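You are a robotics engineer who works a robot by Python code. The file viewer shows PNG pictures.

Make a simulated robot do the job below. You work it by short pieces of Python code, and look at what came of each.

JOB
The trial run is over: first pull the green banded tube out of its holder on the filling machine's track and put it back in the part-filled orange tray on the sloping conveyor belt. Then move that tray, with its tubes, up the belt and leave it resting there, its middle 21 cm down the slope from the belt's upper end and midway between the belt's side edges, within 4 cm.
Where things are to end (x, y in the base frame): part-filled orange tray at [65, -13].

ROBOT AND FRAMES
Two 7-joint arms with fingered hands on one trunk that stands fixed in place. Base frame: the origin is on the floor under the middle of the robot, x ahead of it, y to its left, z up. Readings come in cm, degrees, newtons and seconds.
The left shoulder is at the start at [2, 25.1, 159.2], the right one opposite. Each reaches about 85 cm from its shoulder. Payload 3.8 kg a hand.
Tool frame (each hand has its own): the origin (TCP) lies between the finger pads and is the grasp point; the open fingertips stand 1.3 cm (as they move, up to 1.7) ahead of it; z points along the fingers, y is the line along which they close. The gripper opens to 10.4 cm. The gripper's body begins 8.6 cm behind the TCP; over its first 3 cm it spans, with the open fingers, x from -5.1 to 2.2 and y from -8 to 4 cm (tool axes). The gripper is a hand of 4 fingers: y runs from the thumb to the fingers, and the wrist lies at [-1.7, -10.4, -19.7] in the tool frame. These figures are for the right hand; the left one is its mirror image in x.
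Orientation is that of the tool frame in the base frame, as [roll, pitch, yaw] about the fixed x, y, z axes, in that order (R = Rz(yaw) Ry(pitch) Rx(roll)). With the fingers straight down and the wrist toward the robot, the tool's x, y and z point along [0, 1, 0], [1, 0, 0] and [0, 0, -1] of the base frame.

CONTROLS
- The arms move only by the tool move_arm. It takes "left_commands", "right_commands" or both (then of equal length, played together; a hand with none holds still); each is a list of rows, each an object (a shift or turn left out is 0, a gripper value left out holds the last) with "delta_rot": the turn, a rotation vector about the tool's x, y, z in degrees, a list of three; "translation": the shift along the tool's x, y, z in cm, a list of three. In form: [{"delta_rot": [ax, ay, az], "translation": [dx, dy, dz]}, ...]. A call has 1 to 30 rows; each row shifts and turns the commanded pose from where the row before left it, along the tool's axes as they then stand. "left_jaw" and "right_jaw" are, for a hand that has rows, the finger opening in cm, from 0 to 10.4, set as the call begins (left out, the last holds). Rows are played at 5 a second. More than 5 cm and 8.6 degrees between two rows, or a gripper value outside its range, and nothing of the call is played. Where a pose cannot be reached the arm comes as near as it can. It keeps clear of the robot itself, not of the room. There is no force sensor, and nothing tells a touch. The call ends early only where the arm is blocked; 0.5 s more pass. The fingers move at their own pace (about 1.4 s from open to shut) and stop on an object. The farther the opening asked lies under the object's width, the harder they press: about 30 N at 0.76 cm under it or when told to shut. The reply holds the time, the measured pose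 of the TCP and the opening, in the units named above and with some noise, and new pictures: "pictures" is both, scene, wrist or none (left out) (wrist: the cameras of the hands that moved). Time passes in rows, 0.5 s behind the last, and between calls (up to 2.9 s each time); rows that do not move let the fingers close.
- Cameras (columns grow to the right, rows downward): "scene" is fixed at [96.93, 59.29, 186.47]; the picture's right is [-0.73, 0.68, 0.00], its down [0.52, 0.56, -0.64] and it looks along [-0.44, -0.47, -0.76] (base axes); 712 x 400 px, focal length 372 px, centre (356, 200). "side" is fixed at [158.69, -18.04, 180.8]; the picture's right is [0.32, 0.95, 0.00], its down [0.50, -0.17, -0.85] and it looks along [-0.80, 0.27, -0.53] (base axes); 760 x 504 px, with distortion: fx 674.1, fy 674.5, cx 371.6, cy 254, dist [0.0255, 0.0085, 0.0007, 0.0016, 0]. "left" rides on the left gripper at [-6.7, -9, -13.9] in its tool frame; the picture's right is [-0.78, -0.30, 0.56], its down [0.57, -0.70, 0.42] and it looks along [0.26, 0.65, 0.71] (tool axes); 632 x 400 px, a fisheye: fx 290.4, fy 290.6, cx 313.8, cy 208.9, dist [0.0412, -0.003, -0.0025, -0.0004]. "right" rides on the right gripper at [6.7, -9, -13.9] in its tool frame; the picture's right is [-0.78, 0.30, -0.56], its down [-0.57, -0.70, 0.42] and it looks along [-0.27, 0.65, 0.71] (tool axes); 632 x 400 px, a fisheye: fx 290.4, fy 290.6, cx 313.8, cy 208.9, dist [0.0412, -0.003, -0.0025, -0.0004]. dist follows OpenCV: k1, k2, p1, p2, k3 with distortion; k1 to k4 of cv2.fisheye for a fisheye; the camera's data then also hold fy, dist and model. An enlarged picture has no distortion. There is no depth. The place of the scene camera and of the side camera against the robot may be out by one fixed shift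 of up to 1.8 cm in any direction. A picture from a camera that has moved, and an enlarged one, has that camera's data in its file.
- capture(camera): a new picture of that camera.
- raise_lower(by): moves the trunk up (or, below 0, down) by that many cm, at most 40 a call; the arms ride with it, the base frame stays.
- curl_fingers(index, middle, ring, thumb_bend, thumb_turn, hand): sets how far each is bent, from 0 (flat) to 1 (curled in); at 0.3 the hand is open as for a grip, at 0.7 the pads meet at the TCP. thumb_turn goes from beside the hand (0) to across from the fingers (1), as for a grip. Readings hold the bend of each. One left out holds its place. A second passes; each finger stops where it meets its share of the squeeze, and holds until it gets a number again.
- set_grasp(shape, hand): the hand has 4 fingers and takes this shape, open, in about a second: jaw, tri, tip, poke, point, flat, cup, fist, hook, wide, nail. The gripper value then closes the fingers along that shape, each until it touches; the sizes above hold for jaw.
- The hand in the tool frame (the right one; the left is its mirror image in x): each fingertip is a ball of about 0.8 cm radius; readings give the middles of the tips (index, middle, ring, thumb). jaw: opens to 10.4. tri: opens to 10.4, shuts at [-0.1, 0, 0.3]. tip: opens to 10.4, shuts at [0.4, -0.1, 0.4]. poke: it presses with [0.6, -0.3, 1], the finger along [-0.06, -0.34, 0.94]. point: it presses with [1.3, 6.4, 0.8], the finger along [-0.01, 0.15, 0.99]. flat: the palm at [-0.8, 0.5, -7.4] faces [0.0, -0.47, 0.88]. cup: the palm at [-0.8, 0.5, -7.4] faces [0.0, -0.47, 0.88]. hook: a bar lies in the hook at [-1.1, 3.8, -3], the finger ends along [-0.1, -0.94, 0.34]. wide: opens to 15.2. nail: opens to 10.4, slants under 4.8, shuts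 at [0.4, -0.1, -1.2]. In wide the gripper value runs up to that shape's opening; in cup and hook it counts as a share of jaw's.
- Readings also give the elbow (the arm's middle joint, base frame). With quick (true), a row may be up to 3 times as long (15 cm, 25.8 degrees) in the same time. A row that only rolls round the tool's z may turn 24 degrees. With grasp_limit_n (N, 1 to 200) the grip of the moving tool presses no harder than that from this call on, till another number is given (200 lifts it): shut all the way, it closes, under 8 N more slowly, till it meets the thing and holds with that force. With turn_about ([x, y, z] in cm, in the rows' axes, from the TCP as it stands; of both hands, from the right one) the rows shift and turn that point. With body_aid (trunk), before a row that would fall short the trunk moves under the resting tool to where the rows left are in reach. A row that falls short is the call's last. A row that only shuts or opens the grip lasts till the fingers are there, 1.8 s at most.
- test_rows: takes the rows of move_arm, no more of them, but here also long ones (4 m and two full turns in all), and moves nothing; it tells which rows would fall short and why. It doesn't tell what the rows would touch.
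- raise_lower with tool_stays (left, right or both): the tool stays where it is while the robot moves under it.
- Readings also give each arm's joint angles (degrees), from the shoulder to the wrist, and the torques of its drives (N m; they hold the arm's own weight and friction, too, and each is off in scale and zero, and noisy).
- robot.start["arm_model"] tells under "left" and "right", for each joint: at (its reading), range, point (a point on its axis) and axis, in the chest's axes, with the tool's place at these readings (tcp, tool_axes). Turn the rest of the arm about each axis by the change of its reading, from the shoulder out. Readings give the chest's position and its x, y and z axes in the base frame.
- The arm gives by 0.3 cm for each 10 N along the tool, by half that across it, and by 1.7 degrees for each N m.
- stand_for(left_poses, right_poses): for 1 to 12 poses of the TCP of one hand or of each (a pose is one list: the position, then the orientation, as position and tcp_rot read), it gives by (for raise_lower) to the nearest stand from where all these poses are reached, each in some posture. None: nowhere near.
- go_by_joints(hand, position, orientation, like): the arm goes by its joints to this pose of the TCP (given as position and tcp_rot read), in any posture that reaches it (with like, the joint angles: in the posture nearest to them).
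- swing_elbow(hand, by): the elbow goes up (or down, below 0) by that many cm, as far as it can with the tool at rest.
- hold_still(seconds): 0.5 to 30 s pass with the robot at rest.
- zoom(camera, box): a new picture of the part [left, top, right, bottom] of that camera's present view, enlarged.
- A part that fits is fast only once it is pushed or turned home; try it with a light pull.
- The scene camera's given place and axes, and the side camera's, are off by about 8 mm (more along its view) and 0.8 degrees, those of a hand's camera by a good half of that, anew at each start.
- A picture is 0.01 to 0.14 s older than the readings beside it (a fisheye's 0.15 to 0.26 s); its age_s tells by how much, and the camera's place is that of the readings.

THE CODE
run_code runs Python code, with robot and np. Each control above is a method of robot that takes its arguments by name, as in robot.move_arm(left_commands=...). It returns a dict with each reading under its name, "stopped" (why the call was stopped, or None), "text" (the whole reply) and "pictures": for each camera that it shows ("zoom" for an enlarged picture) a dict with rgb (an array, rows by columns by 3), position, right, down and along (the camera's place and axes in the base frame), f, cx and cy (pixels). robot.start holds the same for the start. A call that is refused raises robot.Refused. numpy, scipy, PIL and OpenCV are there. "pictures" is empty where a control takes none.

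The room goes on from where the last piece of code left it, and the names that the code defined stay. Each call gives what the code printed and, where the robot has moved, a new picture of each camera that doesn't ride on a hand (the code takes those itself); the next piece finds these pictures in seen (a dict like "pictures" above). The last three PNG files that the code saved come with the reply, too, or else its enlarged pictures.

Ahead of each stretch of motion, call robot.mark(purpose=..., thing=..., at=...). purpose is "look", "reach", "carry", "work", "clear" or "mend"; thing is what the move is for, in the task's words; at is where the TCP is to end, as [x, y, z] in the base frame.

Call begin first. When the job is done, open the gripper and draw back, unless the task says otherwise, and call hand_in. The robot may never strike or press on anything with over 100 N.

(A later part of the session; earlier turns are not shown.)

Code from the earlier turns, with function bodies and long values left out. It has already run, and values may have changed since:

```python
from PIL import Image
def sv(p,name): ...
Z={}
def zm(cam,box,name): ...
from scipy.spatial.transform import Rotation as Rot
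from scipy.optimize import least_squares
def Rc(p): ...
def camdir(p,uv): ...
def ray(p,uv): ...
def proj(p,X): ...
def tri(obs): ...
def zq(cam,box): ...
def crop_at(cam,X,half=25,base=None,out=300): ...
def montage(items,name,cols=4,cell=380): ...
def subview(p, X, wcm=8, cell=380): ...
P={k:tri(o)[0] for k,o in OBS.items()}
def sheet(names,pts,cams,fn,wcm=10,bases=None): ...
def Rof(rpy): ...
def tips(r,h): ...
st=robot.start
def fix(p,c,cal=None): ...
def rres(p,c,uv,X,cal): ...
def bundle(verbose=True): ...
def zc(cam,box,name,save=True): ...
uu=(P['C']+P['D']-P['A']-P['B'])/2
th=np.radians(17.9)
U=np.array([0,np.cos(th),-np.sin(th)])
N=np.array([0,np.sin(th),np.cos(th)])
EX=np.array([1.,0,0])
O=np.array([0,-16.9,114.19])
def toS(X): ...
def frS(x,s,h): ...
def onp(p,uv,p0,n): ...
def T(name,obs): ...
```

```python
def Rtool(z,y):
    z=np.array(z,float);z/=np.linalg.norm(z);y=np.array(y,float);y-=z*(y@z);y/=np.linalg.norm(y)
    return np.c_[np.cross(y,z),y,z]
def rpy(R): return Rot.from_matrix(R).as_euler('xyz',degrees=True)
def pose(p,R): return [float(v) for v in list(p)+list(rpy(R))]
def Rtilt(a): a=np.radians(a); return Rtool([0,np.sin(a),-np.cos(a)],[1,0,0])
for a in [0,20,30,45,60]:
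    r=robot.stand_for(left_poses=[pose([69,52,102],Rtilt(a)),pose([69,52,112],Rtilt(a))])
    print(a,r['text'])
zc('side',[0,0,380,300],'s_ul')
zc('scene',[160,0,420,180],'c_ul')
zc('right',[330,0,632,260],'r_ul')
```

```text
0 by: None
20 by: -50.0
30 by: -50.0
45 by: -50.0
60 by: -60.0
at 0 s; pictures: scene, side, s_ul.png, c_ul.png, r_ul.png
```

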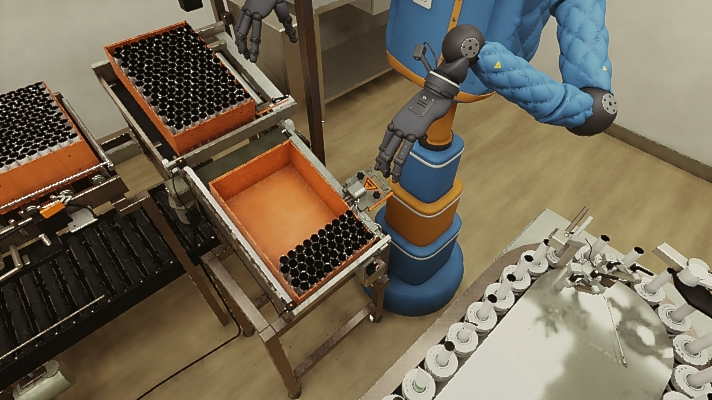

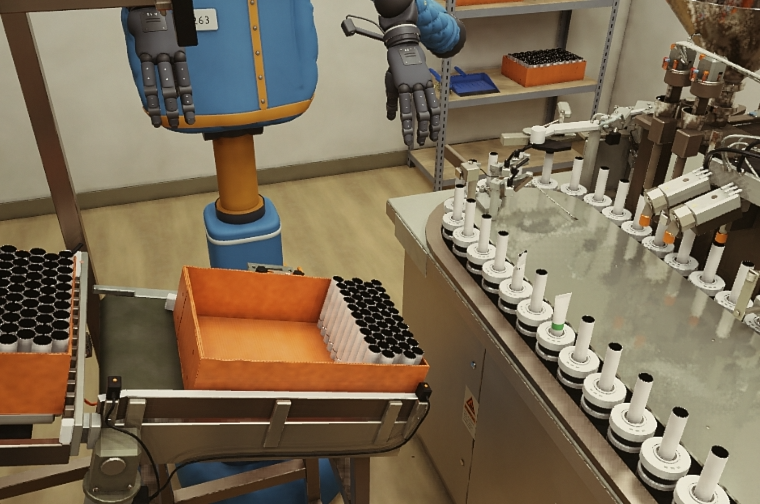

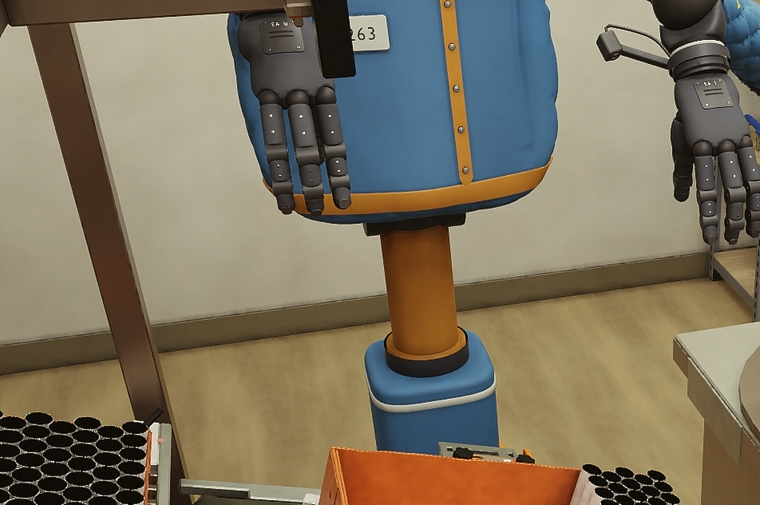

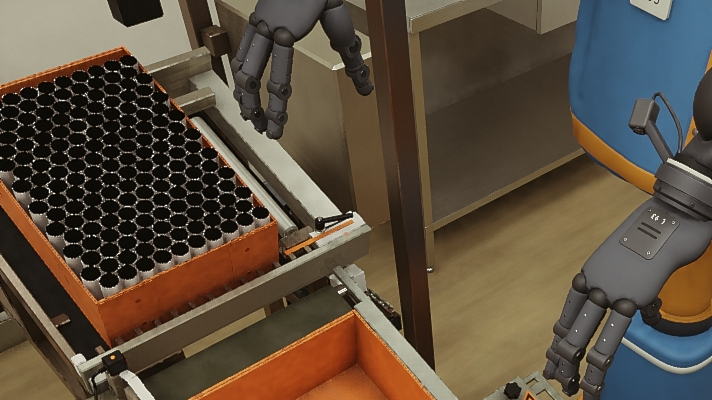

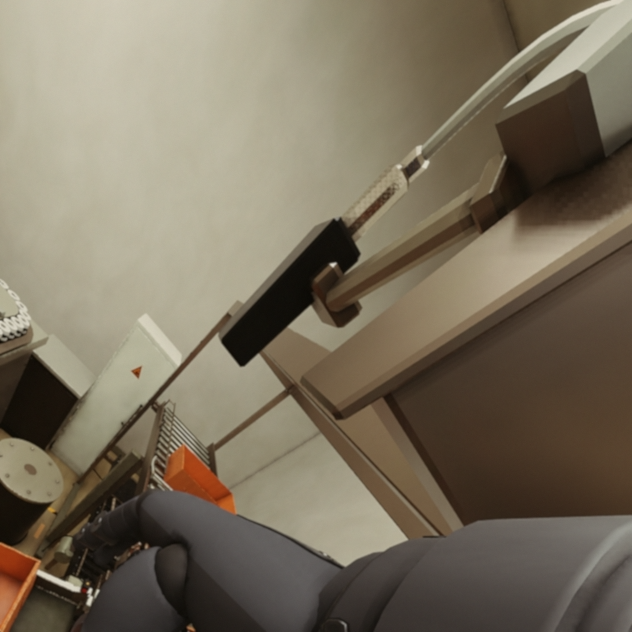

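```python
zc('right',[440,0,632,200],'r_ul2')
zc('side',[0,0,220,110],'s_ul2')
zc('scene',[160,0,340,90],'c_ul2')
```

```text
at 0 s; pictures: r_ul2.png, s_ul2.png, c_ul2.png
```

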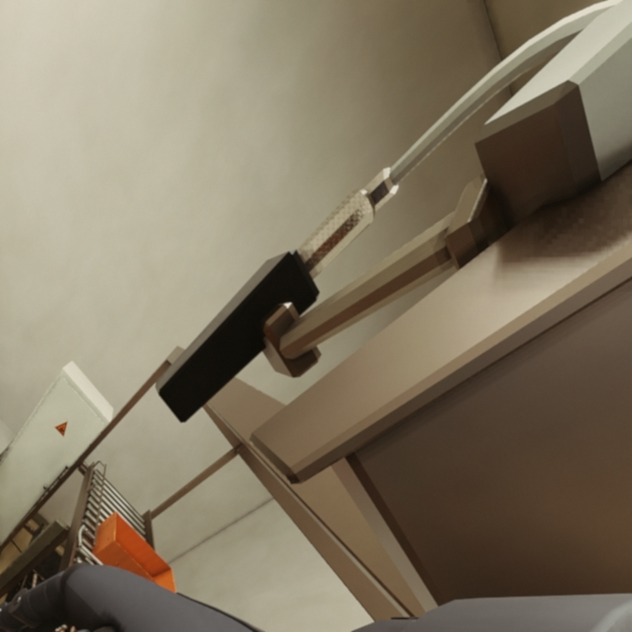

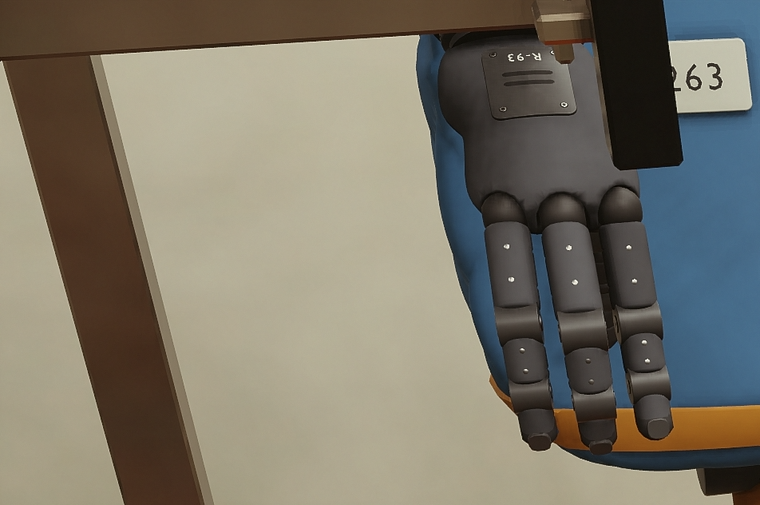

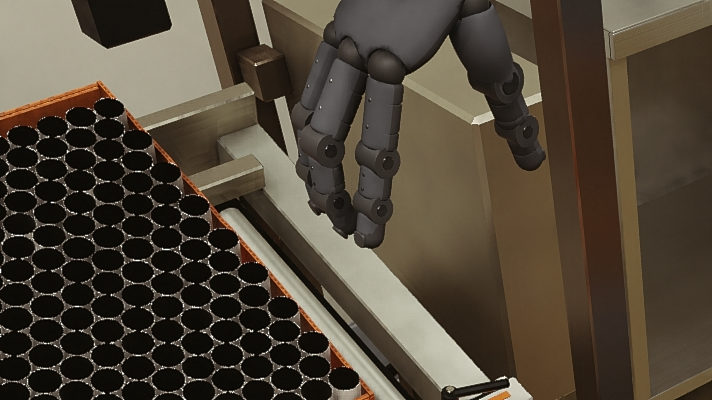

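```python
zc('left',[300,0,632,200],'l_ul')
r=robot.capture(camera='right'); im=Image.fromarray(r['pictures']['right']['rgb']).resize((1264,800),Image.LANCZOS); im.save('r1.png')
r=robot.capture(camera='left'); im=Image.fromarray(r['pictures']['left']['rgb']).resize((1264,800),Image.LANCZOS); im.save('l1.png')
```

```text
at 0 s; pictures: l_ul.png, r1.png, l1.png
```

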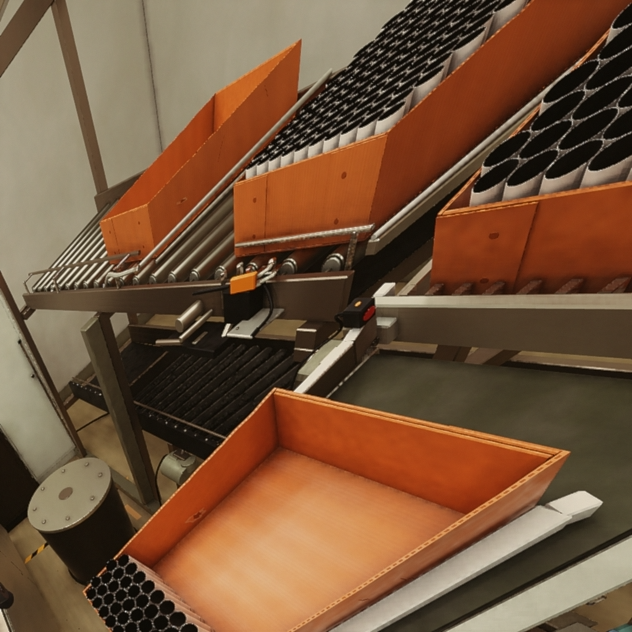

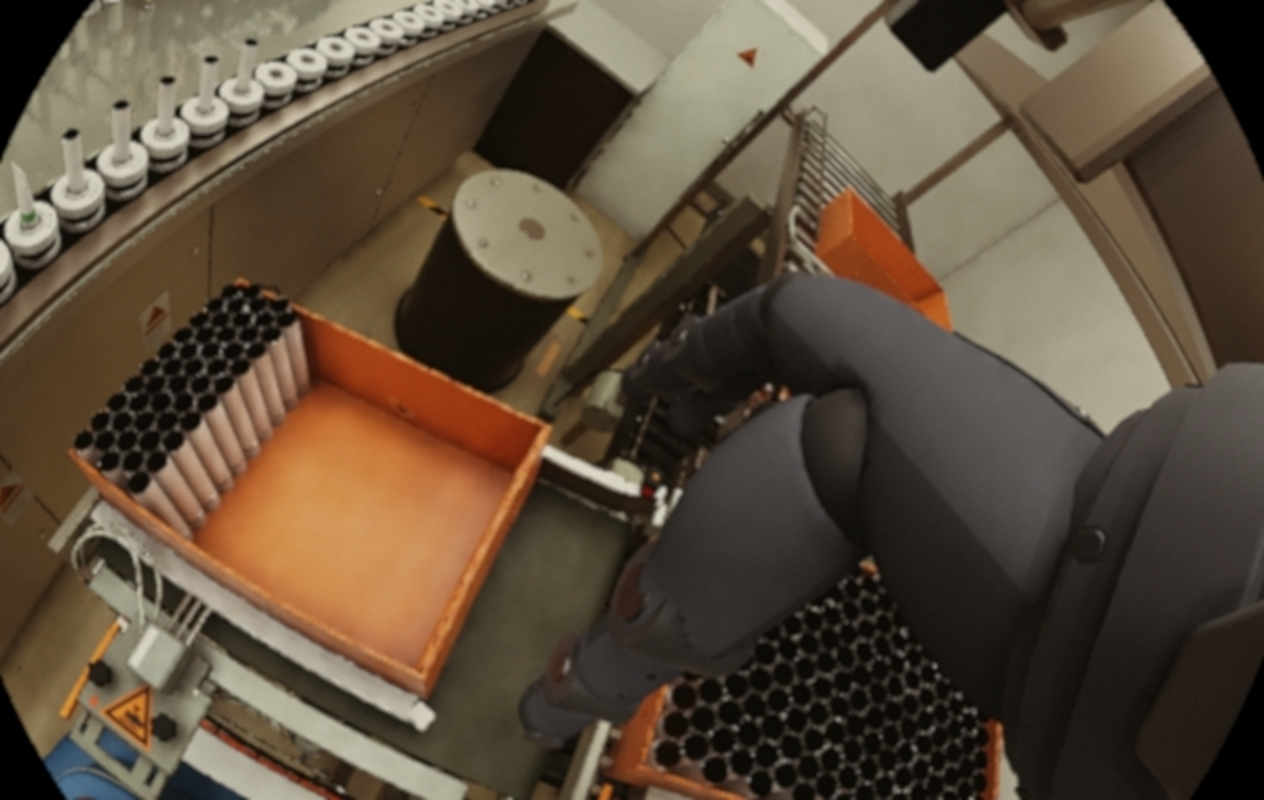

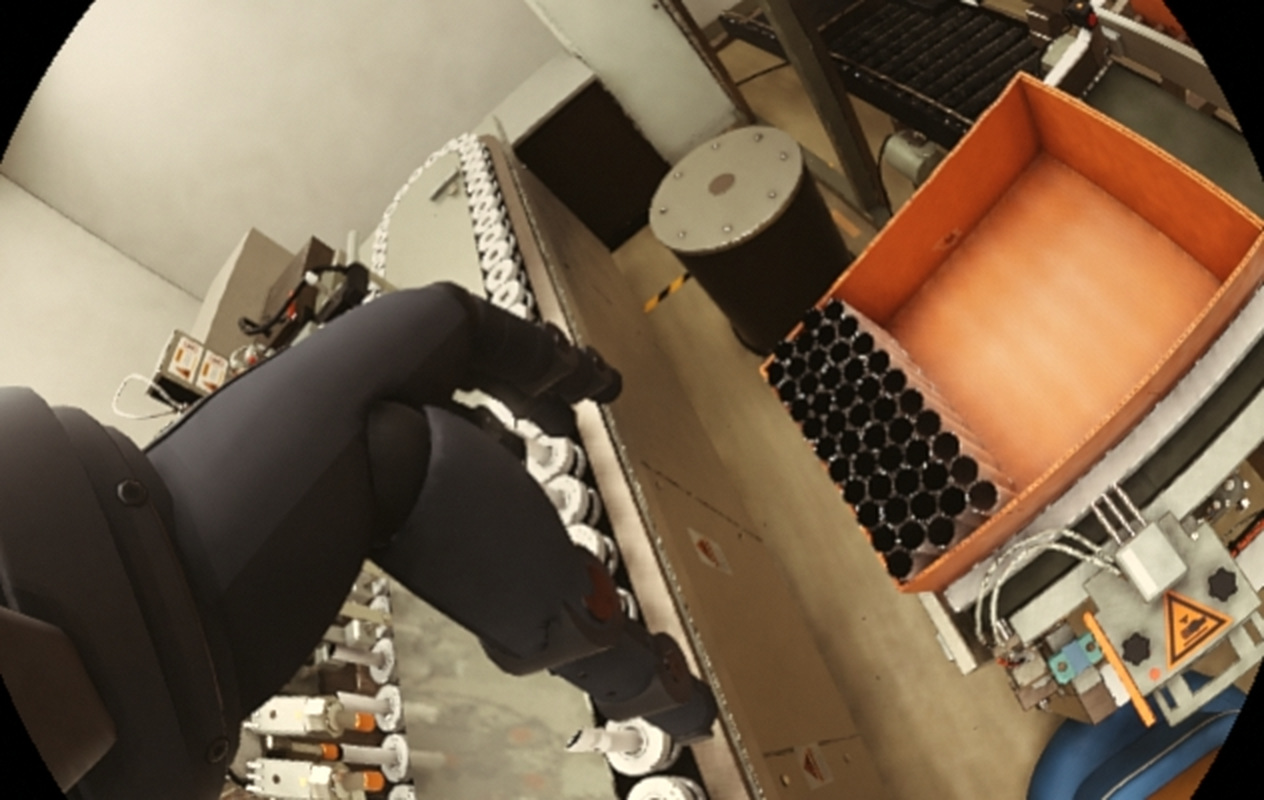

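```python
T('sens1',[('s_ul2',(682,164)),('c_ul2',(108,49))])
T('sens1b',[('s_ul2',(682,164)),('c_ul2',(108,49)),('r_ul2',(158,388))])
T('sens2',[('s_ul2',(615,168)),('c_ul2',(75,27))])
def vline(p,uv):
    o,d=ray(Z[p],uv);return o[:2],d[:2]/np.linalg.norm(d[:2])
def isect(a,b):
    t=np.linalg.solve(np.c_[a[1],-b[1]],b[0]-a[0]);return a[0]+t[0]*a[1]
for su in [(122,505),(203,505),(215,505)]:
    print(su,[isect(vline('s_ul2',su),vline('c_ul2',cu)) for cu in [(577,400),(600,400),(635,400)]])
# beam bottom edge: plane from side cam, rays from right cam
o,d1=ray(Z['s_ul2'],(0,60));_,d2=ray(Z['s_ul2'],(535,25));n=np.cross(d1,d2);n/=np.linalg.norm(n)
for uv in [(295,482),(252,433),(350,453),(632,270),(632,250),(632,165),(430,598),(440,598)]:
    print(uv,onp('r_ul2',uv,o,n))
print('post top in side', onp('s_ul2',(50,58),[38,0,0],EX))
r=robot.test_rows(left_commands=[{'translation':[27,18.7,33],'delta_rot':[0,0,0]}]);print(r['text'])
for p in [[64,8,104],[64.6,23,101],[60,52,102],[55,52,102],[50,52,102],[45,52,102]]:
    print(p,robot.stand_for(left_poses=[pose(p,Rtilt(30))])['text'])
```

```text
sens1 [ 70.83 -11.1  157.55] S [70.83 -7.81 43.04] [0.07 0.07]
sens1b [ 70.77 -11.21 157.51] S [70.77 -7.9  42.97] [0.14 0.06 0.12]
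sens2 [ 71.15 -13.46 157.77] S [ 71.15 -10.12  42.53] [0.17 0.17]
(122, 505) [array([ 29.7 , -38.35]), array([ 26.82, -38.81]), array([ 22.2 , -39.53])]
(203, 505) [array([ 32.51, -34.17]), array([ 29.82, -34.51]), array([ 25.52, -35.06])]
(215, 505) [array([ 32.93, -33.56]), array([ 30.26, -33.88]), array([ 26.  , -34.41])]
(295, 482) [ 52.91 -12.05 158.81]
(252, 433) [ 52.31 -10.34 158.69]
(350, 453) [ 68.44 -21.15 161.97]
(632, 270) [ 39.96  -4.71 156.18]
(632, 250) [ 40.01  -4.87 156.19]
(632, 165) [ 40.19  -5.46 156.22]
(430, 598) [ 63.81 -28.79 160.99]
(440, 598) [ 69.56 -35.51 162.14]
post top in side [ 38.   -35.04 155.61]
left hand would fall short: row 1 (row 1: the arm is stretched; short by 12.7 cm and 0.0 degrees; the last pose is in reach with the trunk moved by -30.0 cm; with body_aid the robot looks for a place from which the rows are in reach)
left fingertips at the last pose, as now bent (base frame): [[74.7, 50.5, 101.7], [74.8, 52.8, 101.6], [74.8, 55.2, 102.0], [62.8, 51.6, 101.9]]
[64, 8, 104] by: -50.0
[64.6, 23, 101] by: -40.0
[60, 52, 102] by: -40.0
[55, 52, 102] by: -20.0
[50, 52, 102] by: -20.0
[45, 52, 102] by: -10.0
at 0 s; pictures: scene, side
```

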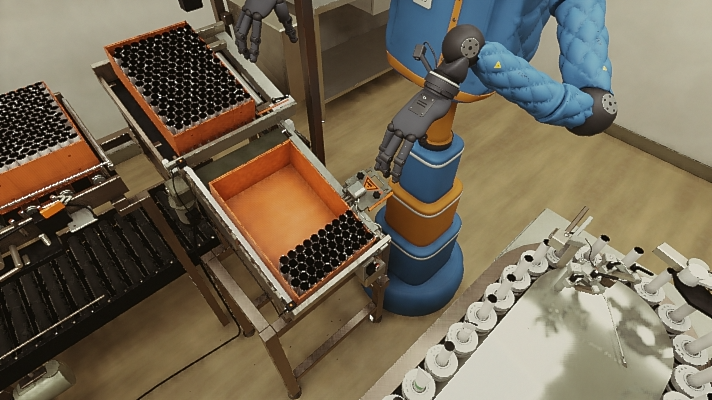

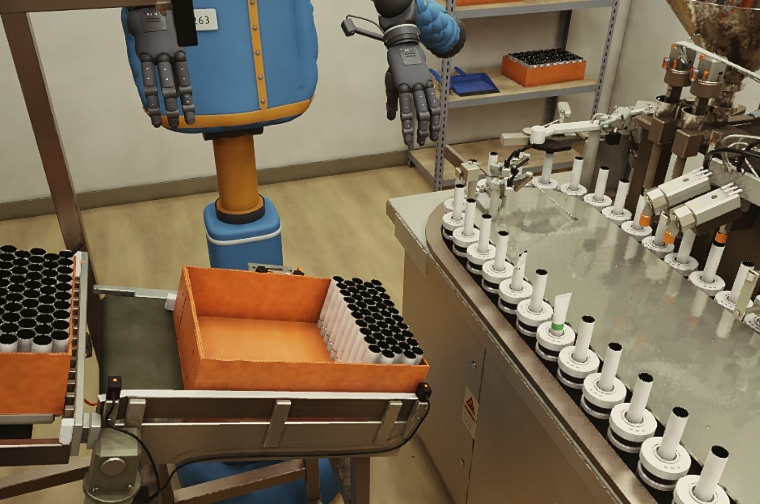

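```python
T('farpost',[('l_trayF',(76,124)),('r_ul2',(176,352))])
for uv in [(178,346),(205,405),(240,450),(372,620),(385,620),(300,505),(400,618),(420,615),(245,385),(280,403),(350,455),(430,598),(295,482),(252,433),(632,165),(632,270)]:
    o,d=ray(Z['r_ul2'],uv)
    print(uv,d,'y=-34:',onp('r_ul2',uv,[0,-34,0],[0,1,0]),'x=71',onp('r_ul2',uv,[71,0,0],[1,0,0]))
for uv in [(70,118),(100,0),(128,0),(155,0),(168,0),(82,125)]:
    print(uv,'y=-34:',onp('l_trayF',uv,[0,-34,0],[0,1,0]))
zc('right',[560,60,632,260],'r_e1')
zc('left',[330,0,560,120],'l_e1')
zc('scene',[270,0,400,110],'c_e1')
```

```text
farpost [269.75 -36.5  163.22] S [269.75 -33.72  40.63] [1.18 1.18]
(178, 346) [ 0.99 -0.12  0.03] y=-34: [262.   -34.   165.83] x=71 [ 71.   -10.56 159.23]
(205, 405) [ 0.97 -0.25  0.01] y=-34: [146.59 -34.   159.72] x=71 [ 71.   -14.23 158.68]
(240, 450) [ 0.93 -0.38  0.01] y=-34: [110.15 -34.   159.33] x=71 [ 71.   -18.07 158.73]
(372, 620) [ 0.66 -0.75  0.02] y=-34: [ 68.22 -34.   158.88] x=71 [ 71.   -37.14 158.94]
(385, 620) [ 0.66 -0.75  0.03] y=-34: [ 67.85 -34.   159.38] x=71 [ 71.   -37.61 159.52]
(300, 505) [ 0.84 -0.53  0.04] y=-34: [ 86.68 -34.   160.11] x=71 [ 71.   -24.07 159.45]
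(400, 618) [ 0.65 -0.76  0.05] y=-34: [ 67.62 -34.   159.99] x=71 [ 71.   -37.91 160.23]
(420, 615) [ 0.65 -0.76  0.07] y=-34: [ 67.36 -34.   160.76] x=71 [ 71.   -38.26 161.15]
(245, 385) [ 0.96 -0.28  0.08] y=-34: [136.54 -34.   165.79] x=71 [ 71.   -14.99 160.47]
(280, 403) [ 0.93 -0.35  0.1 ] y=-34: [115.66 -34.   166.01] x=71 [ 71.   -17.24 161.18]
(350, 455) [ 0.86 -0.5   0.13] y=-34: [ 90.26 -34.   165.23] x=71 [ 71.   -22.75 162.32]
(430, 598) [ 0.66 -0.74  0.09] y=-34: [ 68.48 -34.   161.63] x=71 [ 71.   -36.81 161.98]
(295, 482) [ 0.87 -0.49  0.05] y=-34: [ 91.62 -34.   161.08] x=71 [ 71.   -22.31 159.87]
(252, 433) [ 0.93 -0.36  0.04] y=-34: [112.85 -34.   161.6 ] x=71 [ 71.   -17.65 159.59]
(632, 165) [ 0.84 -0.36  0.4 ] y=-34: [107.45 -34.   188.5 ] x=71 [ 71.   -18.53 171.01]
(632, 270) [ 0.81 -0.46  0.38] y=-34: [ 91.72 -34.   180.28] x=71 [ 71.   -22.28 170.63]
(70, 118) y=-34: [263.71 -34.   164.57]
(100, 0) y=-34: [178.35 -34.   166.04]
(128, 0) y=-34: [162.38 -34.   160.51]
(155, 0) y=-34: [149.77 -34.   156.15]
(168, 0) y=-34: [144.47 -34.   154.32]
(82, 125) y=-34: [248.49 -34.   159.09]
at 0 s; pictures: r_e1.png, l_e1.png, c_e1.png
```

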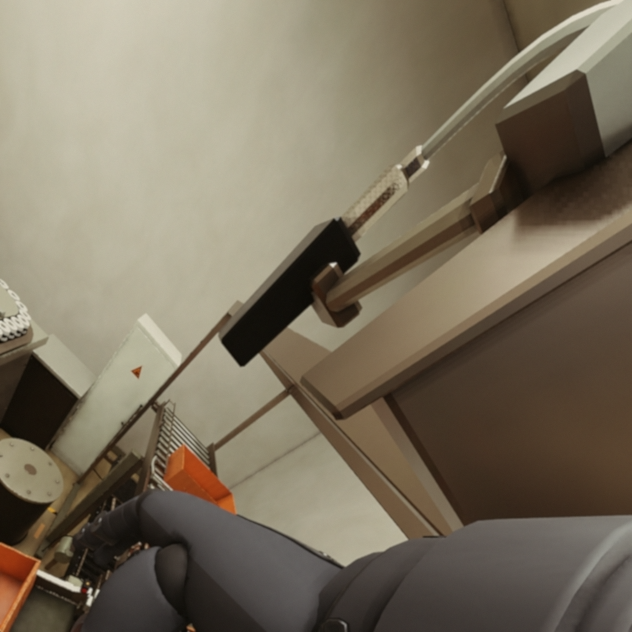

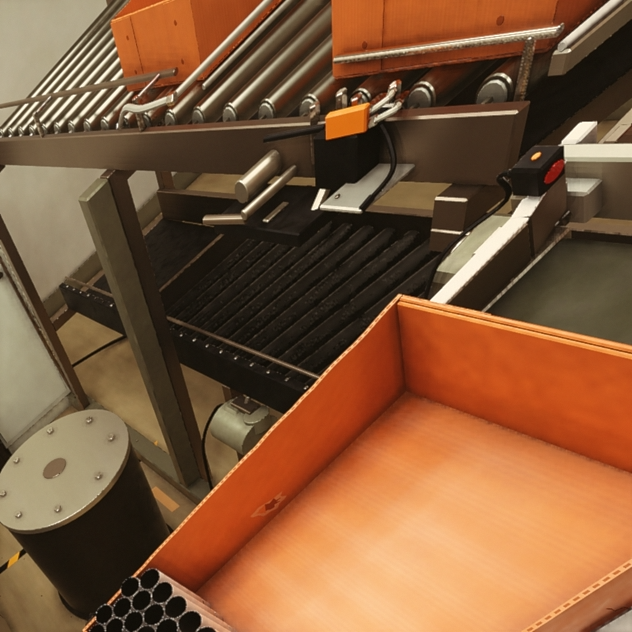

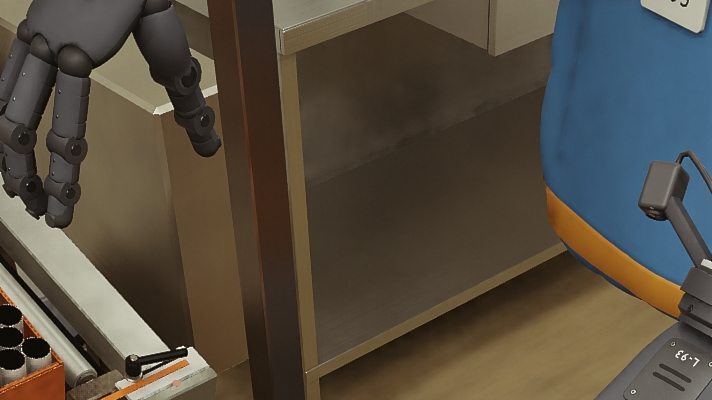

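```python
zc('scene',[270,215,400,325],'c_lo')
zc('left',[400,200,560,380],'l_lo')
zc('right',[10,200,130,380],'r_lo')
import time
t0=time.time()
R0=Rof(st['left_tcp_rot']);p0=np.array(st['left_position'])
for p in [[75,25,140],[85,25,130],[85,25,110],[90,25,100],[100,25,90],[110,25,80]]:
    d=R0.T@(np.array(p)-p0)
    print(p,robot.test_rows(left_commands=[{'translation':list(map(float,d))}])['text'].split('\n')[0])
print(time.time()-t0)
```

```text
[75, 25, 140] every row is in reach
[85, 25, 130] left hand would fall short: row 1 (row 1: the arm is stretched; short by 10.8 cm and 0.0 degrees; no clear posture reaches the last pose from here; with body_aid the robot looks for a place from which the rows are in reach)
[85, 25, 110] left hand would fall short: row 1 (row 1: the arm is stretched; short by 16.5 cm and 0.0 degrees; no clear posture reaches the last pose from here; with body_aid the robot looks for a place from which the rows are in reach)
[90, 25, 100] left hand would fall short: row 1 (row 1: the arm is stretched; short by 25.7 cm and 0.0 degrees; no clear posture reaches the last pose from here; with body_aid the robot looks for a place from which the rows are in reach)
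[100, 25, 90] left hand would fall short: row 1 (row 1: the arm is stretched; short by 39.8 cm and 0.0 degrees; no clear posture reaches the last pose from here; with body_aid the robot looks for a place from which the rows are in reach)
[110, 25, 80] left hand would fall short: row 1 (row 1: the arm is stretched; short by 53.8 cm and 0.0 degrees; no clear posture reaches the last pose from here; with body_aid the robot looks for a place from which the rows are in reach)
2.2610585689544678
at 0 s; pictures: scene, side, c_lo.png, l_lo.png, r_lo.png
```

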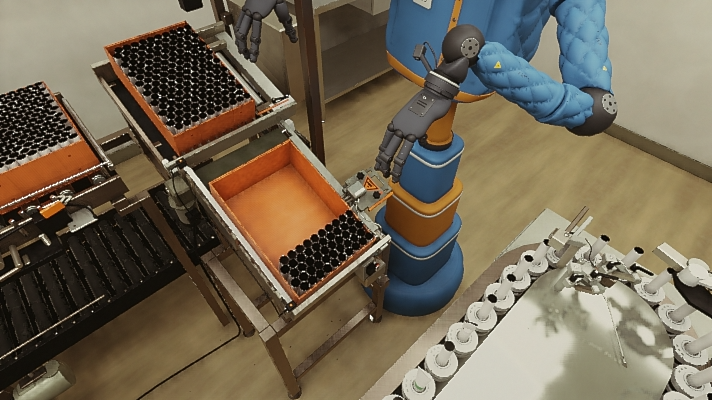

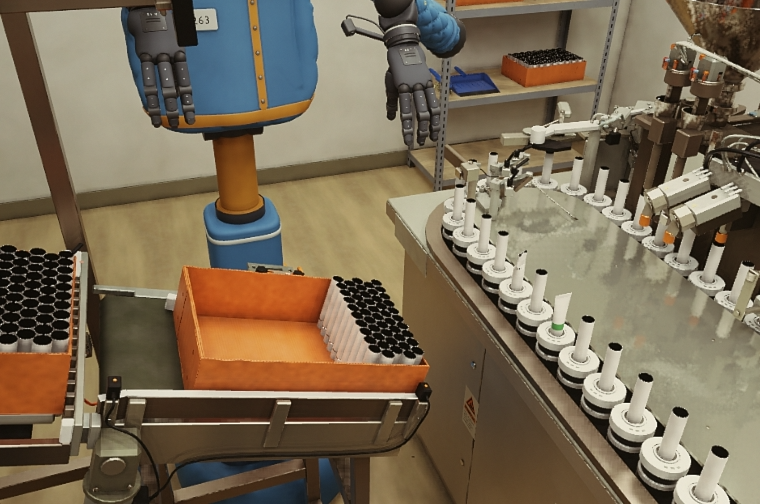

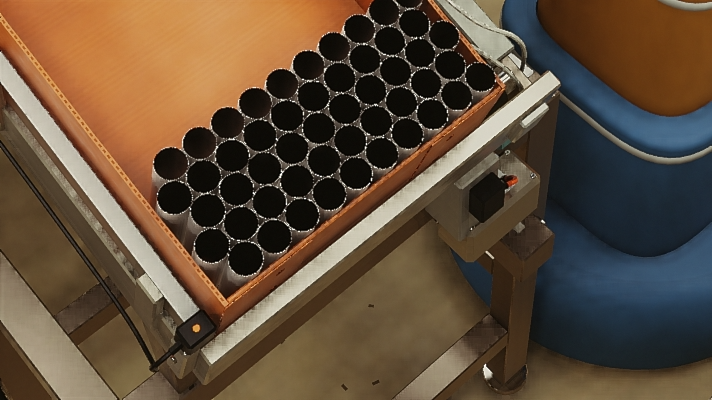

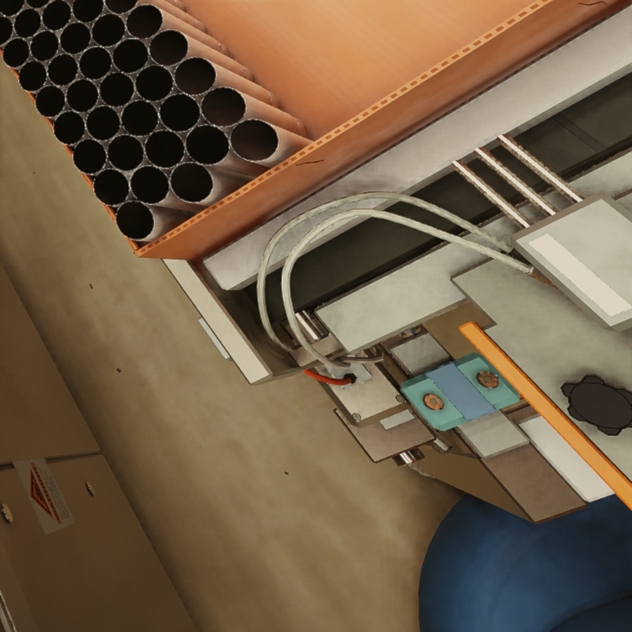

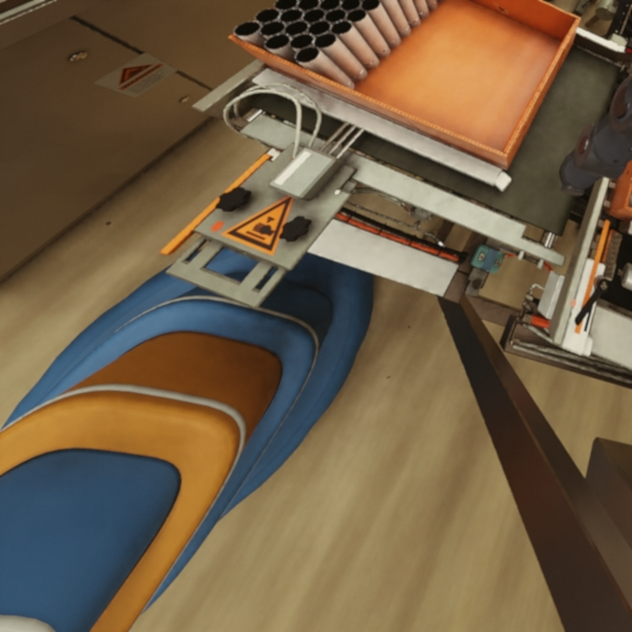

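```python
T('stop_out',[('c_lo',(560,85)),('l_lo',(250,383))])
T('stop_in',[('c_lo',(548,72)),('l_lo',(270,375))])
T('knob1',[('l_lo',(600,405)),('r_lo',(234,199))])
T('railend',[('r_up',(248,476)),('l_trayF',(607,405))])
print('plate corner',toS(onp('r_lo',(258,307),frS(0,0,-8),N)),onp('r_lo',(258,307),frS(0,0,-8),N))
print('post r', [isect(vline('r_lo',a),vline('c_ul2',b)) for a,b in [((560,632),(635,400)),((632,530),(577,400))]])
import re
def hint(p,R=None):
    d=R0.T@(np.array(p)-p0)
    row={'translation':list(map(float,d))}
    if R is not None: row['delta_rot']=list(map(float,Rot.from_matrix(R0.T@R).as_rotvec(degrees=True)))
    return robot.test_rows(left_commands=[row])['text'].split('\n')[0]
for z in [130,110,100,90,80,70,60]:
    out=[]
    for x in [72,74,76,78,80,84]:
        t=hint([x,23.3,z]);m=re.search(r'moved by (-?[\d.]+)',t)
        out.append(m.group(1) if m else ('ok' if 'every' in t else 'no'))
    print(z,out)
```

```text
stop_out [43.98 19.45 94.14] S [43.98 40.75 -7.91] [0.03 0.03]
stop_in [43.95 18.11 94.55] S [43.95 39.35 -7.93] [0.04 0.04]
knob1 [37.55  6.7  97.91] S [37.55 27.47 -8.24] [0.02 0.02]
railend [ 48.79 -20.75 106.2 ] S [48.79 -1.21 -8.78] [0.02 0.02]
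plate corner [31.02 16.63 -8.  ] [ 31.02  -3.53 101.47]
post r [array([ 24.59, -36.32]), array([ 32.4 , -34.34])]
130 ['ok', 'ok', 'no', 'no', 'no', 'no']
110 ['-10.0', '-20.0', '-30.0', '-45.0', 'no', 'no']
100 ['-20.0', '-25.0', '-35.0', '-40.0', '-50.0', 'no']
90 ['-40.0', '-45.0', '-50.0', '-55.0', '-60.0', '-60.0']
80 ['-45.0', '-50.0', '-50.0', '-55.0', '-60.0', '-70.0']
70 ['-50.0', '-55.0', '-55.0', '-60.0', '-60.0', '-70.0']
60 ['-55.0', '-60.0', '-60.0', '-60.0', '-65.0', '-70.0']
at 0 s; pictures: scene, side
```

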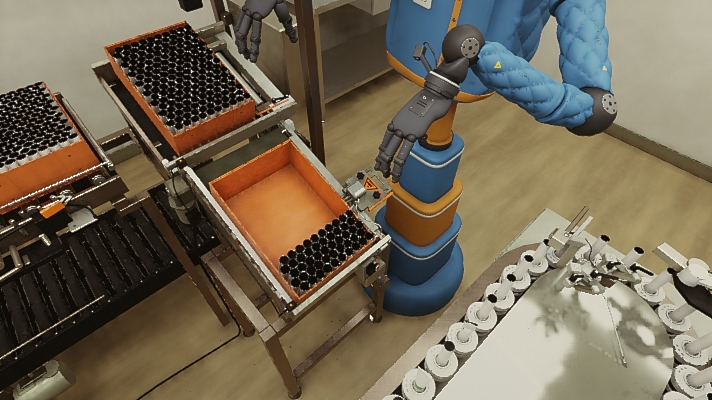

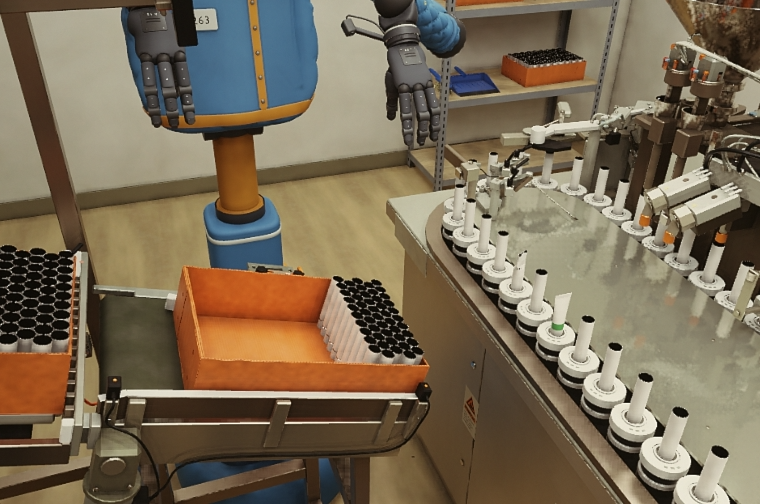

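```python
zc('side',[380,110,620,330],'s_m')
zc('scene',[440,190,712,370],'c_m')
zc('scene',[390,0,640,190],'c_arm')
```

```text
at 0 s; pictures: s_m.png, c_m.png, c_arm.png
```

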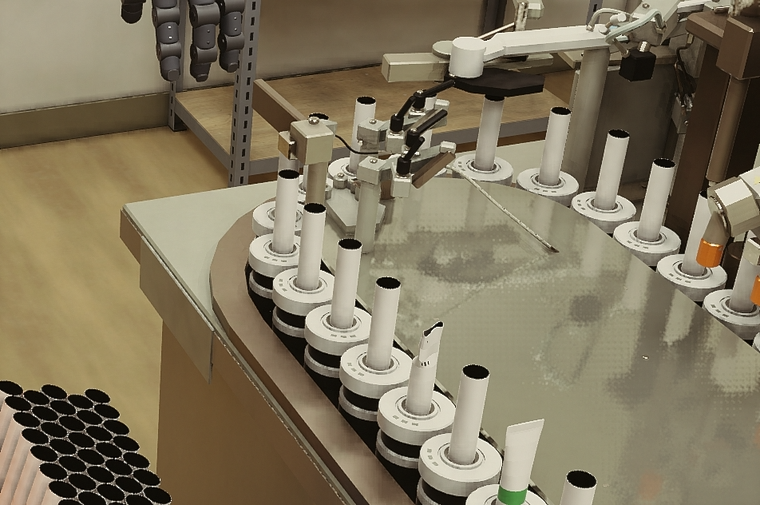

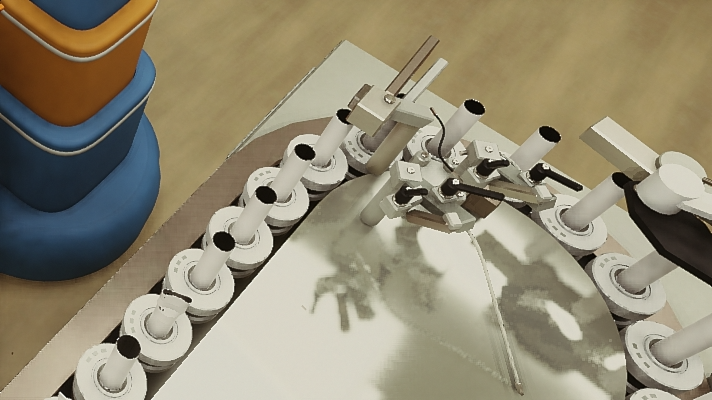

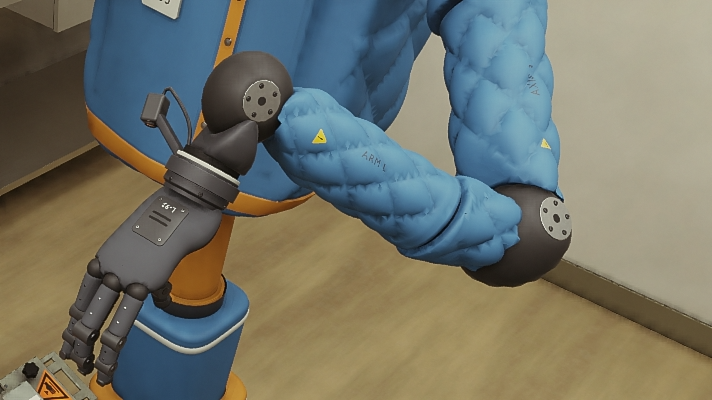

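```python
T('m1',[('s_m',(387,283)),('c_m',(223,241))])
T('m2',[('s_m',(350,244)),('c_m',(266,194))])
T('m3',[('s_m',(314,208)),('c_m',(305,152))])
T('m4',[('s_m',(288,174)),('c_m',(345,115))])
T('clamp',[('s_m',(314,120)),('c_m',(389,97))])
T('tcorner',[('s_m',(123,205)),('c_m',(345,40))])
T('lever',[('s_m',(440,113)),('c_m',(502,196))])
pa=Z['c_arm']
for nm,X,w in [('elbow',st['left_elbow'],104),('upper',[13,37,149],106),('fore',[30,36,148],100),('wrist',[39.3,26.3,154.8],90)]:
    dep=(np.array(X)-pa['position'])@pa['along'];print(nm,proj(pa,X),w*dep/pa['f']/2)
AM=st['arm_model']
def fk(h,q,cp,ca):
    m=AM[h];Rw=np.eye(3);tw=np.zeros(3);pts=[];axs=[]
    for i in range(7):
        p=np.array(m['point'][i]);a=np.array(m['axis'][i]);a=a/np.linalg.norm(a)
        pts.append(Rw@p+tw);axs.append(Rw@a)
        Ri=Rot.from_rotvec(a*np.radians(q[i]-m['at'][i])).as_matrix()
        tw=Rw@(p-Ri@p)+tw;Rw=Rw@Ri
    C=np.array(ca).T
    tcp=C@(Rw@np.array(m['tcp'])+tw)+cp
    R=C@Rw@np.array(m['tool_axes']).T
    return tcp,R,np.array(pts)@C.T+cp
CP=np.array(st['chest position']);CA=np.array(st['chest axes'])
for h in ['left','right']:
    t,R,pts=fk(h,st[h+'_joint angles'],CP,CA);print(h,t,rpy(R),pts[3],pts[5],st[h+'_position'],st[h+'_elbow'])
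```

```text
m1 [ 44.61  51.87 104.38] S [44.61 68.46 11.8 ] [0.03 0.03]
m2 [ 36.48  51.96 104.46] S [36.48 68.52 11.91] [0.05 0.05]
m3 [ 28.33  51.98 104.43] S [28.33 68.54 11.88] [0.04 0.04]
m4 [ 20.53  52.56 104.68] S [20.53 69.02 12.3 ] [0.01 0.01]
clamp [ 20.3   55.19 110.71] S [20.3  69.67 18.84] [0.08 0.08]
tcorner [-7.79 44.11 88.03] S [-7.79 66.09 -6.14] [0.15 0.15]
lever [ 23.55  68.86 110.91] S [23.55 82.61 23.23] [0.09 0.09]
elbow [[511.37 235.43]] 4.8396217603980425
upper [[493.69 103.32]] 5.077068660336977
fore [[387.13 174.78]] 4.38683030701588
wrist [[249.92  95.  ]] 3.680729009377581
left [ 49.8   24.62 135.02] [179.95  -0.01  90.02] [ 20.23  45.51 142.  ] [ 39.33  26.3  154.66] [50.24, 24.76, 134.86] [20.45, 45.6, 142.04]
right [ 53.07 -13.92 144.36] [179.95   0.01  90.09] [ 26.72 -38.38 175.11] [ 42.61 -15.61 163.99] [53.59, -13.9, 144.11] [26.63, -38.12, 174.87]
at 0 s; pictures: none, as the robot has not moved
```

```python
def boxd(X,lo,hi):
    d=np.maximum(np.array(lo)-X,X-np.array(hi))
    return np.linalg.norm(np.maximum(d,0),axis=-1)+np.minimum(d.max(-1),0)
WB={'post':([24.5,-39,0],[32.8,-33.7,166.2]),'railx':([24.5,-39,159.5],[270,-33.7,166.2]),'raily':([24.5,-140,159.5],[32.8,-33.7,166.2]),
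'cross':([67,-120,159.5],[76,-17.3,190]),'sensor':([67,-17.3,157.3],[73,-10.8,190]),
'mt_a':([18,50.7,0],[62.1,53.3,104.6]),'mt_b':([75.8,50.7,0],[130,53.3,104.6]),'holders':([10,47.8,0],[200,90,95.3]),'clamp':([8,52,0],[26,74,112]),'table':([-8,43,0],[250,150,90])}
SB={'tray':([51.5,0,-10.5],[77.8,39.1,0]),'tubes':([51.9,28,-10],[77.4,38.7,1.2]),'belt':([42,-14,-30],[84,41,-7.8]),'farrail':([78,-14,-12],[83,39,-2.8]),'plate':([30,14,-20],[47,33,-7]),'upper':([40,-60,-30],[84,-14,1.3])}
MS=np.c_[EX,U,N]
def seg(a,b,r,n=6): return [(a+(b-a)*t,r) for t in np.linspace(0,1,n)]
def spheres(h,q,cp,ca):
    t,R,p=fk(h,q,cp,ca);m=1 if h=='right' else -1
    W=lambda v:t+R@np.array([m*v[0],v[1],v[2]])
    s=seg(p[1],p[3],5.3,8)+seg(p[3],p[5],4.7,8)+seg(p[5],W([-1.3,-1,-8]),4.3,4)
    s+=[(W([6.7,-9,-13.9]),2.8),(W([-1.2,4,-4]),3.6),(W([-1.2,5.5,-1]),2.5),(W([0,-5.5,-4]),2),(W([0,-5.5,-0.5]),1.5)]
    return np.array([a for a,b in s]),np.array([b for a,b in s]),t,R,p
def clear(X,r,skip=()):
    best=(1e9,None,None)
    XS=(X-O)@MS
    for B,Y in((WB,X),(SB,XS)):
        for k,(lo,hi) in B.items():
            if k in skip: continue
            d=boxd(Y,lo,hi)-r;i=d.argmin()
            if d[i]<best[0]: best=(round(float(d[i]),1),k,int(i))
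    return best
def selfc(X,r,cp,ca,other=None):
    Y=(X-cp)@np.array(ca).T
    d=boxd(Y[4:],[-6,-10,-36],[7,10,0])-8-r[4:]
    d2=np.linalg.norm(Y[4:]-np.array([2,0,22]),axis=1)-14-r[4:]
    out=min(d.min(),d2.min())
    if other is not None:
        out=min(out,(np.linalg.norm(X[:,None]-other[0][None],axis=2)-r[:,None]-other[1][None]).min())
    return round(float(out),1)
qR0=np.array(st['right_joint angles']);qL0=np.array(st['left_joint angles'])
LS=spheres('left',qL0,CP,CA)[:2]
def showpath(h,qa,qb,cp,ca,other=None,n=11):
    ta=fk(h,qa,cp,ca)[0];tb=fk(h,qb,cp,ca)[0]
    for t in np.linspace(0,1,n):
        q=qa+(qb-qa)*t;X,r,tc,R,p=spheres(h,q,cp,ca)
        v=tb-ta;s=np.clip((tc-ta)@v/(v@v+1e-9),0,1)
        print('%.1f'%t,'tcp',tc,'el',p[3],'wr',p[5],clear(X,r),'self',selfc(X,r,cp,ca,other),'off %.1f'%np.linalg.norm(tc-ta-s*v))
def ik(h,p,R,q0,cp,ca,elbow=None,w=0.02):
    rg=np.array(AM[h]['range'])
    def f(q):
        t,Rq,pts=fk(h,q,cp,ca)
        r=list((t-p)*3)+list(Rot.from_matrix(R.T@Rq).as_rotvec(degrees=True))+list((q-q0)*w*0.1)
        if elbow is not None: r+=list((pts[3]-elbow)*w)
        return r
    s=least_squares(f,np.clip(q0,rg[:,0]+3.1,rg[:,1]-3.1),bounds=(rg[:,0]+3,rg[:,1]-3))
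    t,Rq,pts=fk(h,s.x,cp,ca)
    return s.x,np.linalg.norm(t-p),np.linalg.norm(Rot.from_matrix(R.T@Rq).as_rotvec(degrees=True))
def chest(by):
    pit=np.radians(0.14*-by);x=0.36+0.085*-by
    return np.array([x,0.05,159.06+by]),Rot.from_rotvec([0,pit,0]).as_matrix().T
cp2,ca2=chest(-30)
for nm,p,a in [('grasp',[69,52,102],30),('pre',[69,47,111],30),('place',[64,8,104],20),('push0',[64.6,22,99],-45),('push1',[64.6,8.5,103],-45),('push0',[64.6,22,99],-35),('push1',[64.6,8.5,103],-35)]:
    for el in [[25,45,112],[25,25,100],[25,45,130]]:
        q,e1,e2=ik('left',np.array(p,float),Rtilt(a),qL0,cp2,ca2,np.array(el,float))
        X,r,tc,R,pp=spheres('left',q,cp2,ca2)
        print(nm,q.round(0),'%.1f %.1f'%(e1,e2),'el',pp[3],clear(X[:21],r[:21]),selfc(X,r,cp2,ca2))
```

```text
grasp [ 62.  36. -35.  54.  20. -63.  -4.] 0.0 0.0 el [ 28.84  42.42 116.71] (3.6, 'mt_a', 19) 13.2
grasp [ 58.  15.  12.  54. -12. -64. -29.] 0.0 0.0 el [ 31.09  34.02 112.97] (3.6, 'mt_a', 19) 9.4
grasp [ 82.  45. -86.  54.  47. -52.  16.] 0.0 0.0 el [ 29.03  45.57 124.24] (3.6, 'mt_a', 19) 14.8
pre [ 68.  33. -33.  64.  18. -78.  -3.] 0.0 0.0 el [ 30.48  41.47 118.96] (8.1, 'clamp', 7) 13.0
pre [ 62.  12.   7.  64. -14. -79. -27.] 0.0 0.0 el [ 32.76  32.3  115.11] (12.2, 'mt_a', 19) 8.9
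pre [ 87.  44. -76.  64.  43. -68.  14.] 0.0 0.0 el [ 29.52  45.39 126.48] (11.0, 'clamp', 7) 14.8
place [ 72.   6. -64.  70.  19. -93.  43.] 0.0 0.0 el [ 34.83  25.61 117.88] (0.8, 'tray', 19) 6.4
place [ 57.  -7. -34.  70. -11. -95.  22.] 0.0 0.0 el [ 31.31  19.45 111.87] (0.8, 'tray', 19) 2.5
place [ 87.   9. -90.  70.  43. -84.  58.] 0.0 0.0 el [ 36.51  27.35 125.16] (0.8, 'tray', 19) 7.5
push0 [ 48.  36. -37.  71.  81. -47.  19.] 0.0 0.0 el [ 24.8   42.76 111.13] (3.9, 'clamp', 7) 12.7
push0 [ 41.   5.  16.  71.  41. -78.   1.] 0.0 0.0 el [ 26.18  28.66 105.31] (4.0, 'tubes', 19) 5.5
push0 [ 71.  47. -83.  71. 114. -26.  15.] 0.0 0.0 el [ 26.9   46.44 119.7 ] (4.0, 'tubes', 19) 15.0
push1 [ 56.  29. -51.  79.  63. -44.  48.] 0.0 0.0 el [ 28.66  38.91 112.6 ] (-1.8, 'tubes', 19) 11.3
push1 [ 41.   2.  -6.  79.  38. -70.  24.] 0.0 0.0 el [ 26.28  26.08 105.15] (-1.8, 'tubes', 19) 4.2
push1 [ 80.  36. -92.  79.  78. -22.  62.] 0.0 0.0 el [ 31.38  41.77 122.42] (-1.8, 'tubes', 19) 13.3
push0 [ 50.  36. -39.  75.  68. -51.  27.] 0.0 0.0 el [ 25.45  42.71 111.85] (3.2, 'tubes', 19) 12.8
push0 [ 41.   5.  11.  75.  33. -79.   3.] 0.0 0.0 el [ 26.27  28.34 105.35] (3.2, 'tubes', 19) 5.4
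push0 [ 77.  46. -90.  75.  94. -27.  33.] 0.0 0.0 el [ 27.78  46.36 121.96] (3.2, 'tubes', 19) 15.1
push1 [ 59.  27. -52.  81.  54. -53.  52.] 0.0 0.0 el [ 29.78  37.83 113.44] (-1.1, 'tubes', 19) 11.0
push1 [ 43.   2. -10.  81.  29. -75.  25.] 0.0 0.0 el [ 27.2   25.72 106.01] (-1.1, 'tubes', 19) 4.3
push1 [ 82.  34. -91.  81.  67. -33.  68.] 0.0 0.0 el [ 32.16  40.76 123.22] (-1.1, 'tubes', 19) 12.9
at 0 s; pictures: none, as the robot has not moved
```

```python
from scipy.optimize import minimize
Lposes=[]
for p,a in [([64,8,104],20),([64,5,118],20),([64,20,120],20),([64.6,8.5,103],-40),([50.2,24.8,134.9],0)]:
    q,_,_=ik('left',np.array(p,float),Rtilt(a),qL0,cp2,ca2,np.array([25,45,115.]))
    Lposes.append(spheres('left',q,cp2,ca2)[:2])
LW=(np.vstack([a for a,b in Lposes]),np.concatenate([b for a,b in Lposes]))
def clr_f(X,r):
    XS=(X-O)@MS
    return min(min((boxd(X,lo,hi)-r).min() for lo,hi in WB.values()),min((boxd(XS,lo,hi)-r).min() for lo,hi in SB.values()))
def self_f(X,r,cp,ca):
    Y=(X-cp)@np.array(ca).T
    return min((boxd(Y[4:],[-6,-10,-36],[7,10,0])-8-r[4:]).min(),(np.linalg.norm(Y[4:]-np.array([2,0,22]),axis=1)-14-r[4:]).min())
def oth_f(X,r,o): return (np.linalg.norm(X[:,None]-o[0][None],axis=2)-r[:,None]-o[1][None]).min()
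rg=np.array(AM['right']['range'])
def cost1(q):
    c=0;ta=fk('right',qR0,CP,CA)[0];tb=fk('right',q,CP,CA)[0];v=tb-ta
    for t in np.linspace(0.1,1,8):
        X,r,tc,R,p=spheres('right',qR0+(q-qR0)*t,CP,CA)
        need=min(1.5+10*t,5)
        c+=3*max(0,need-clr_f(X,r))**2+max(0,3-self_f(X,r,CP,CA))**2+max(0,6-oth_f(X,r,LS))**2
        s=np.clip((tc-ta)@v/(v@v+1e-9),0,1);c+=max(0,np.linalg.norm(tc-ta-s*v)-15)**2+max(0,min(ta[2],tb[2])-3-tc[2])**2
    for by in [-10,-20,-30]:
        cp,ca=chest(by);X,r,tc,R,p=spheres('right',q,cp,ca)
        c+=max(0,7-clr_f(X,r))**2
    c+=max(0,7-oth_f(X,r,LW))**2
    c+=np.sum(np.maximum(0,rg[:,0]+10-q)**2+np.maximum(0,q-rg[:,1]+10)**2)
    return c+np.sum(((q-qR0)/60)**2)
print(clear(*spheres('right',qR0,CP,CA)[:2]))
res=[]
t0=time.time()
for q in [[95,-10,-100,100,76,0,82],[60,-12,-30,110,60,0,82],[110,-10,-60,100,76,-20,82]]:
    s=minimize(cost1,np.array(q,float),method='L-BFGS-B',options={'maxiter':25,'eps':0.3})
    print(s.fun,s.x.round(0),time.time()-t0);res.append(s)
b=min(res,key=lambda s:s.fun);showpath('right',qR0,b.x,CP,CA,LS)
```

```text
(1.2, 'post', 5)
1.7561425476277277 [ 154.   -5. -136.  127.   96.  -16.   91.] 1.9658722877502441
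1.3888139387916483 [159.   2. -94.  74.  61. -27.  79.] 4.385535001754761
1.5541725910174282 [155.  -0. -84.  69.  76. -36.  84.] 6.103560447692871
0.0 tcp [ 53.07 -13.92 144.36] el [ 26.72 -38.38 175.11] wr [ 42.61 -15.61 163.99] (1.2, 'post', 5) self 12.7 off 0.0
0.1 tcp [ 55.56 -10.07 150.6 ] el [ 26.15 -36.92 177.02] wr [ 42.6  -13.46 168.44] (2.5, 'raily', 5) self 12.3 off 4.5
0.2 tcp [ 56.95  -6.12 157.17] el [ 25.38 -35.43 178.87] wr [ 41.98 -11.28 172.88] (3.9, 'sensor', 22) self 11.9 off 8.0
0.3 tcp [ 57.24  -2.15 163.89] el [ 24.43 -33.93 180.64] wr [ 40.77  -9.12 177.23] (5.5, 'raily', 5) self 11.5 off 10.6
0.4 tcp [ 56.43   1.81 170.6 ] el [ 23.29 -32.42 182.31] wr [ 39.    -6.99 181.4 ] (7.2, 'raily', 5) self 11.1 off 12.0
0.5 tcp [ 54.56   5.67 177.12] el [ 21.98 -30.9  183.86] wr [ 36.72  -4.92 185.35] (8.9, 'raily', 5) self 10.8 off 12.4
0.6 tcp [ 51.69   9.39 183.32] el [ 20.53 -29.37 185.27] wr [ 33.97  -2.92 188.99] (10.3, 'raily', 4) self 10.4 off 11.8
0.7 tcp [ 47.94  12.92 189.06] el [ 18.93 -27.85 186.54] wr [ 30.81  -1.02 192.29] (11.7, 'post', 4) self 9.2 off 10.1
0.8 tcp [ 43.41  16.21 194.23] el [ 17.22 -26.33 187.64] wr [ 27.32   0.78 195.21] (13.1, 'post', 4) self 7.0 off 7.5
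0.9 tcp [ 38.22  19.25 198.77] el [ 15.4  -24.81 188.57] wr [ 23.55   2.47 197.71] (14.5, 'raily', 3) self 5.0 off 4.1
1.0 tcp [ 32.52  21.99 202.6 ] el [ 13.5  -23.31 189.32] wr [ 19.58   4.03 199.79] (15.5, 'post', 3) self 3.1 off 0.0
at 0 s; pictures: none, as the robot has not moved
```

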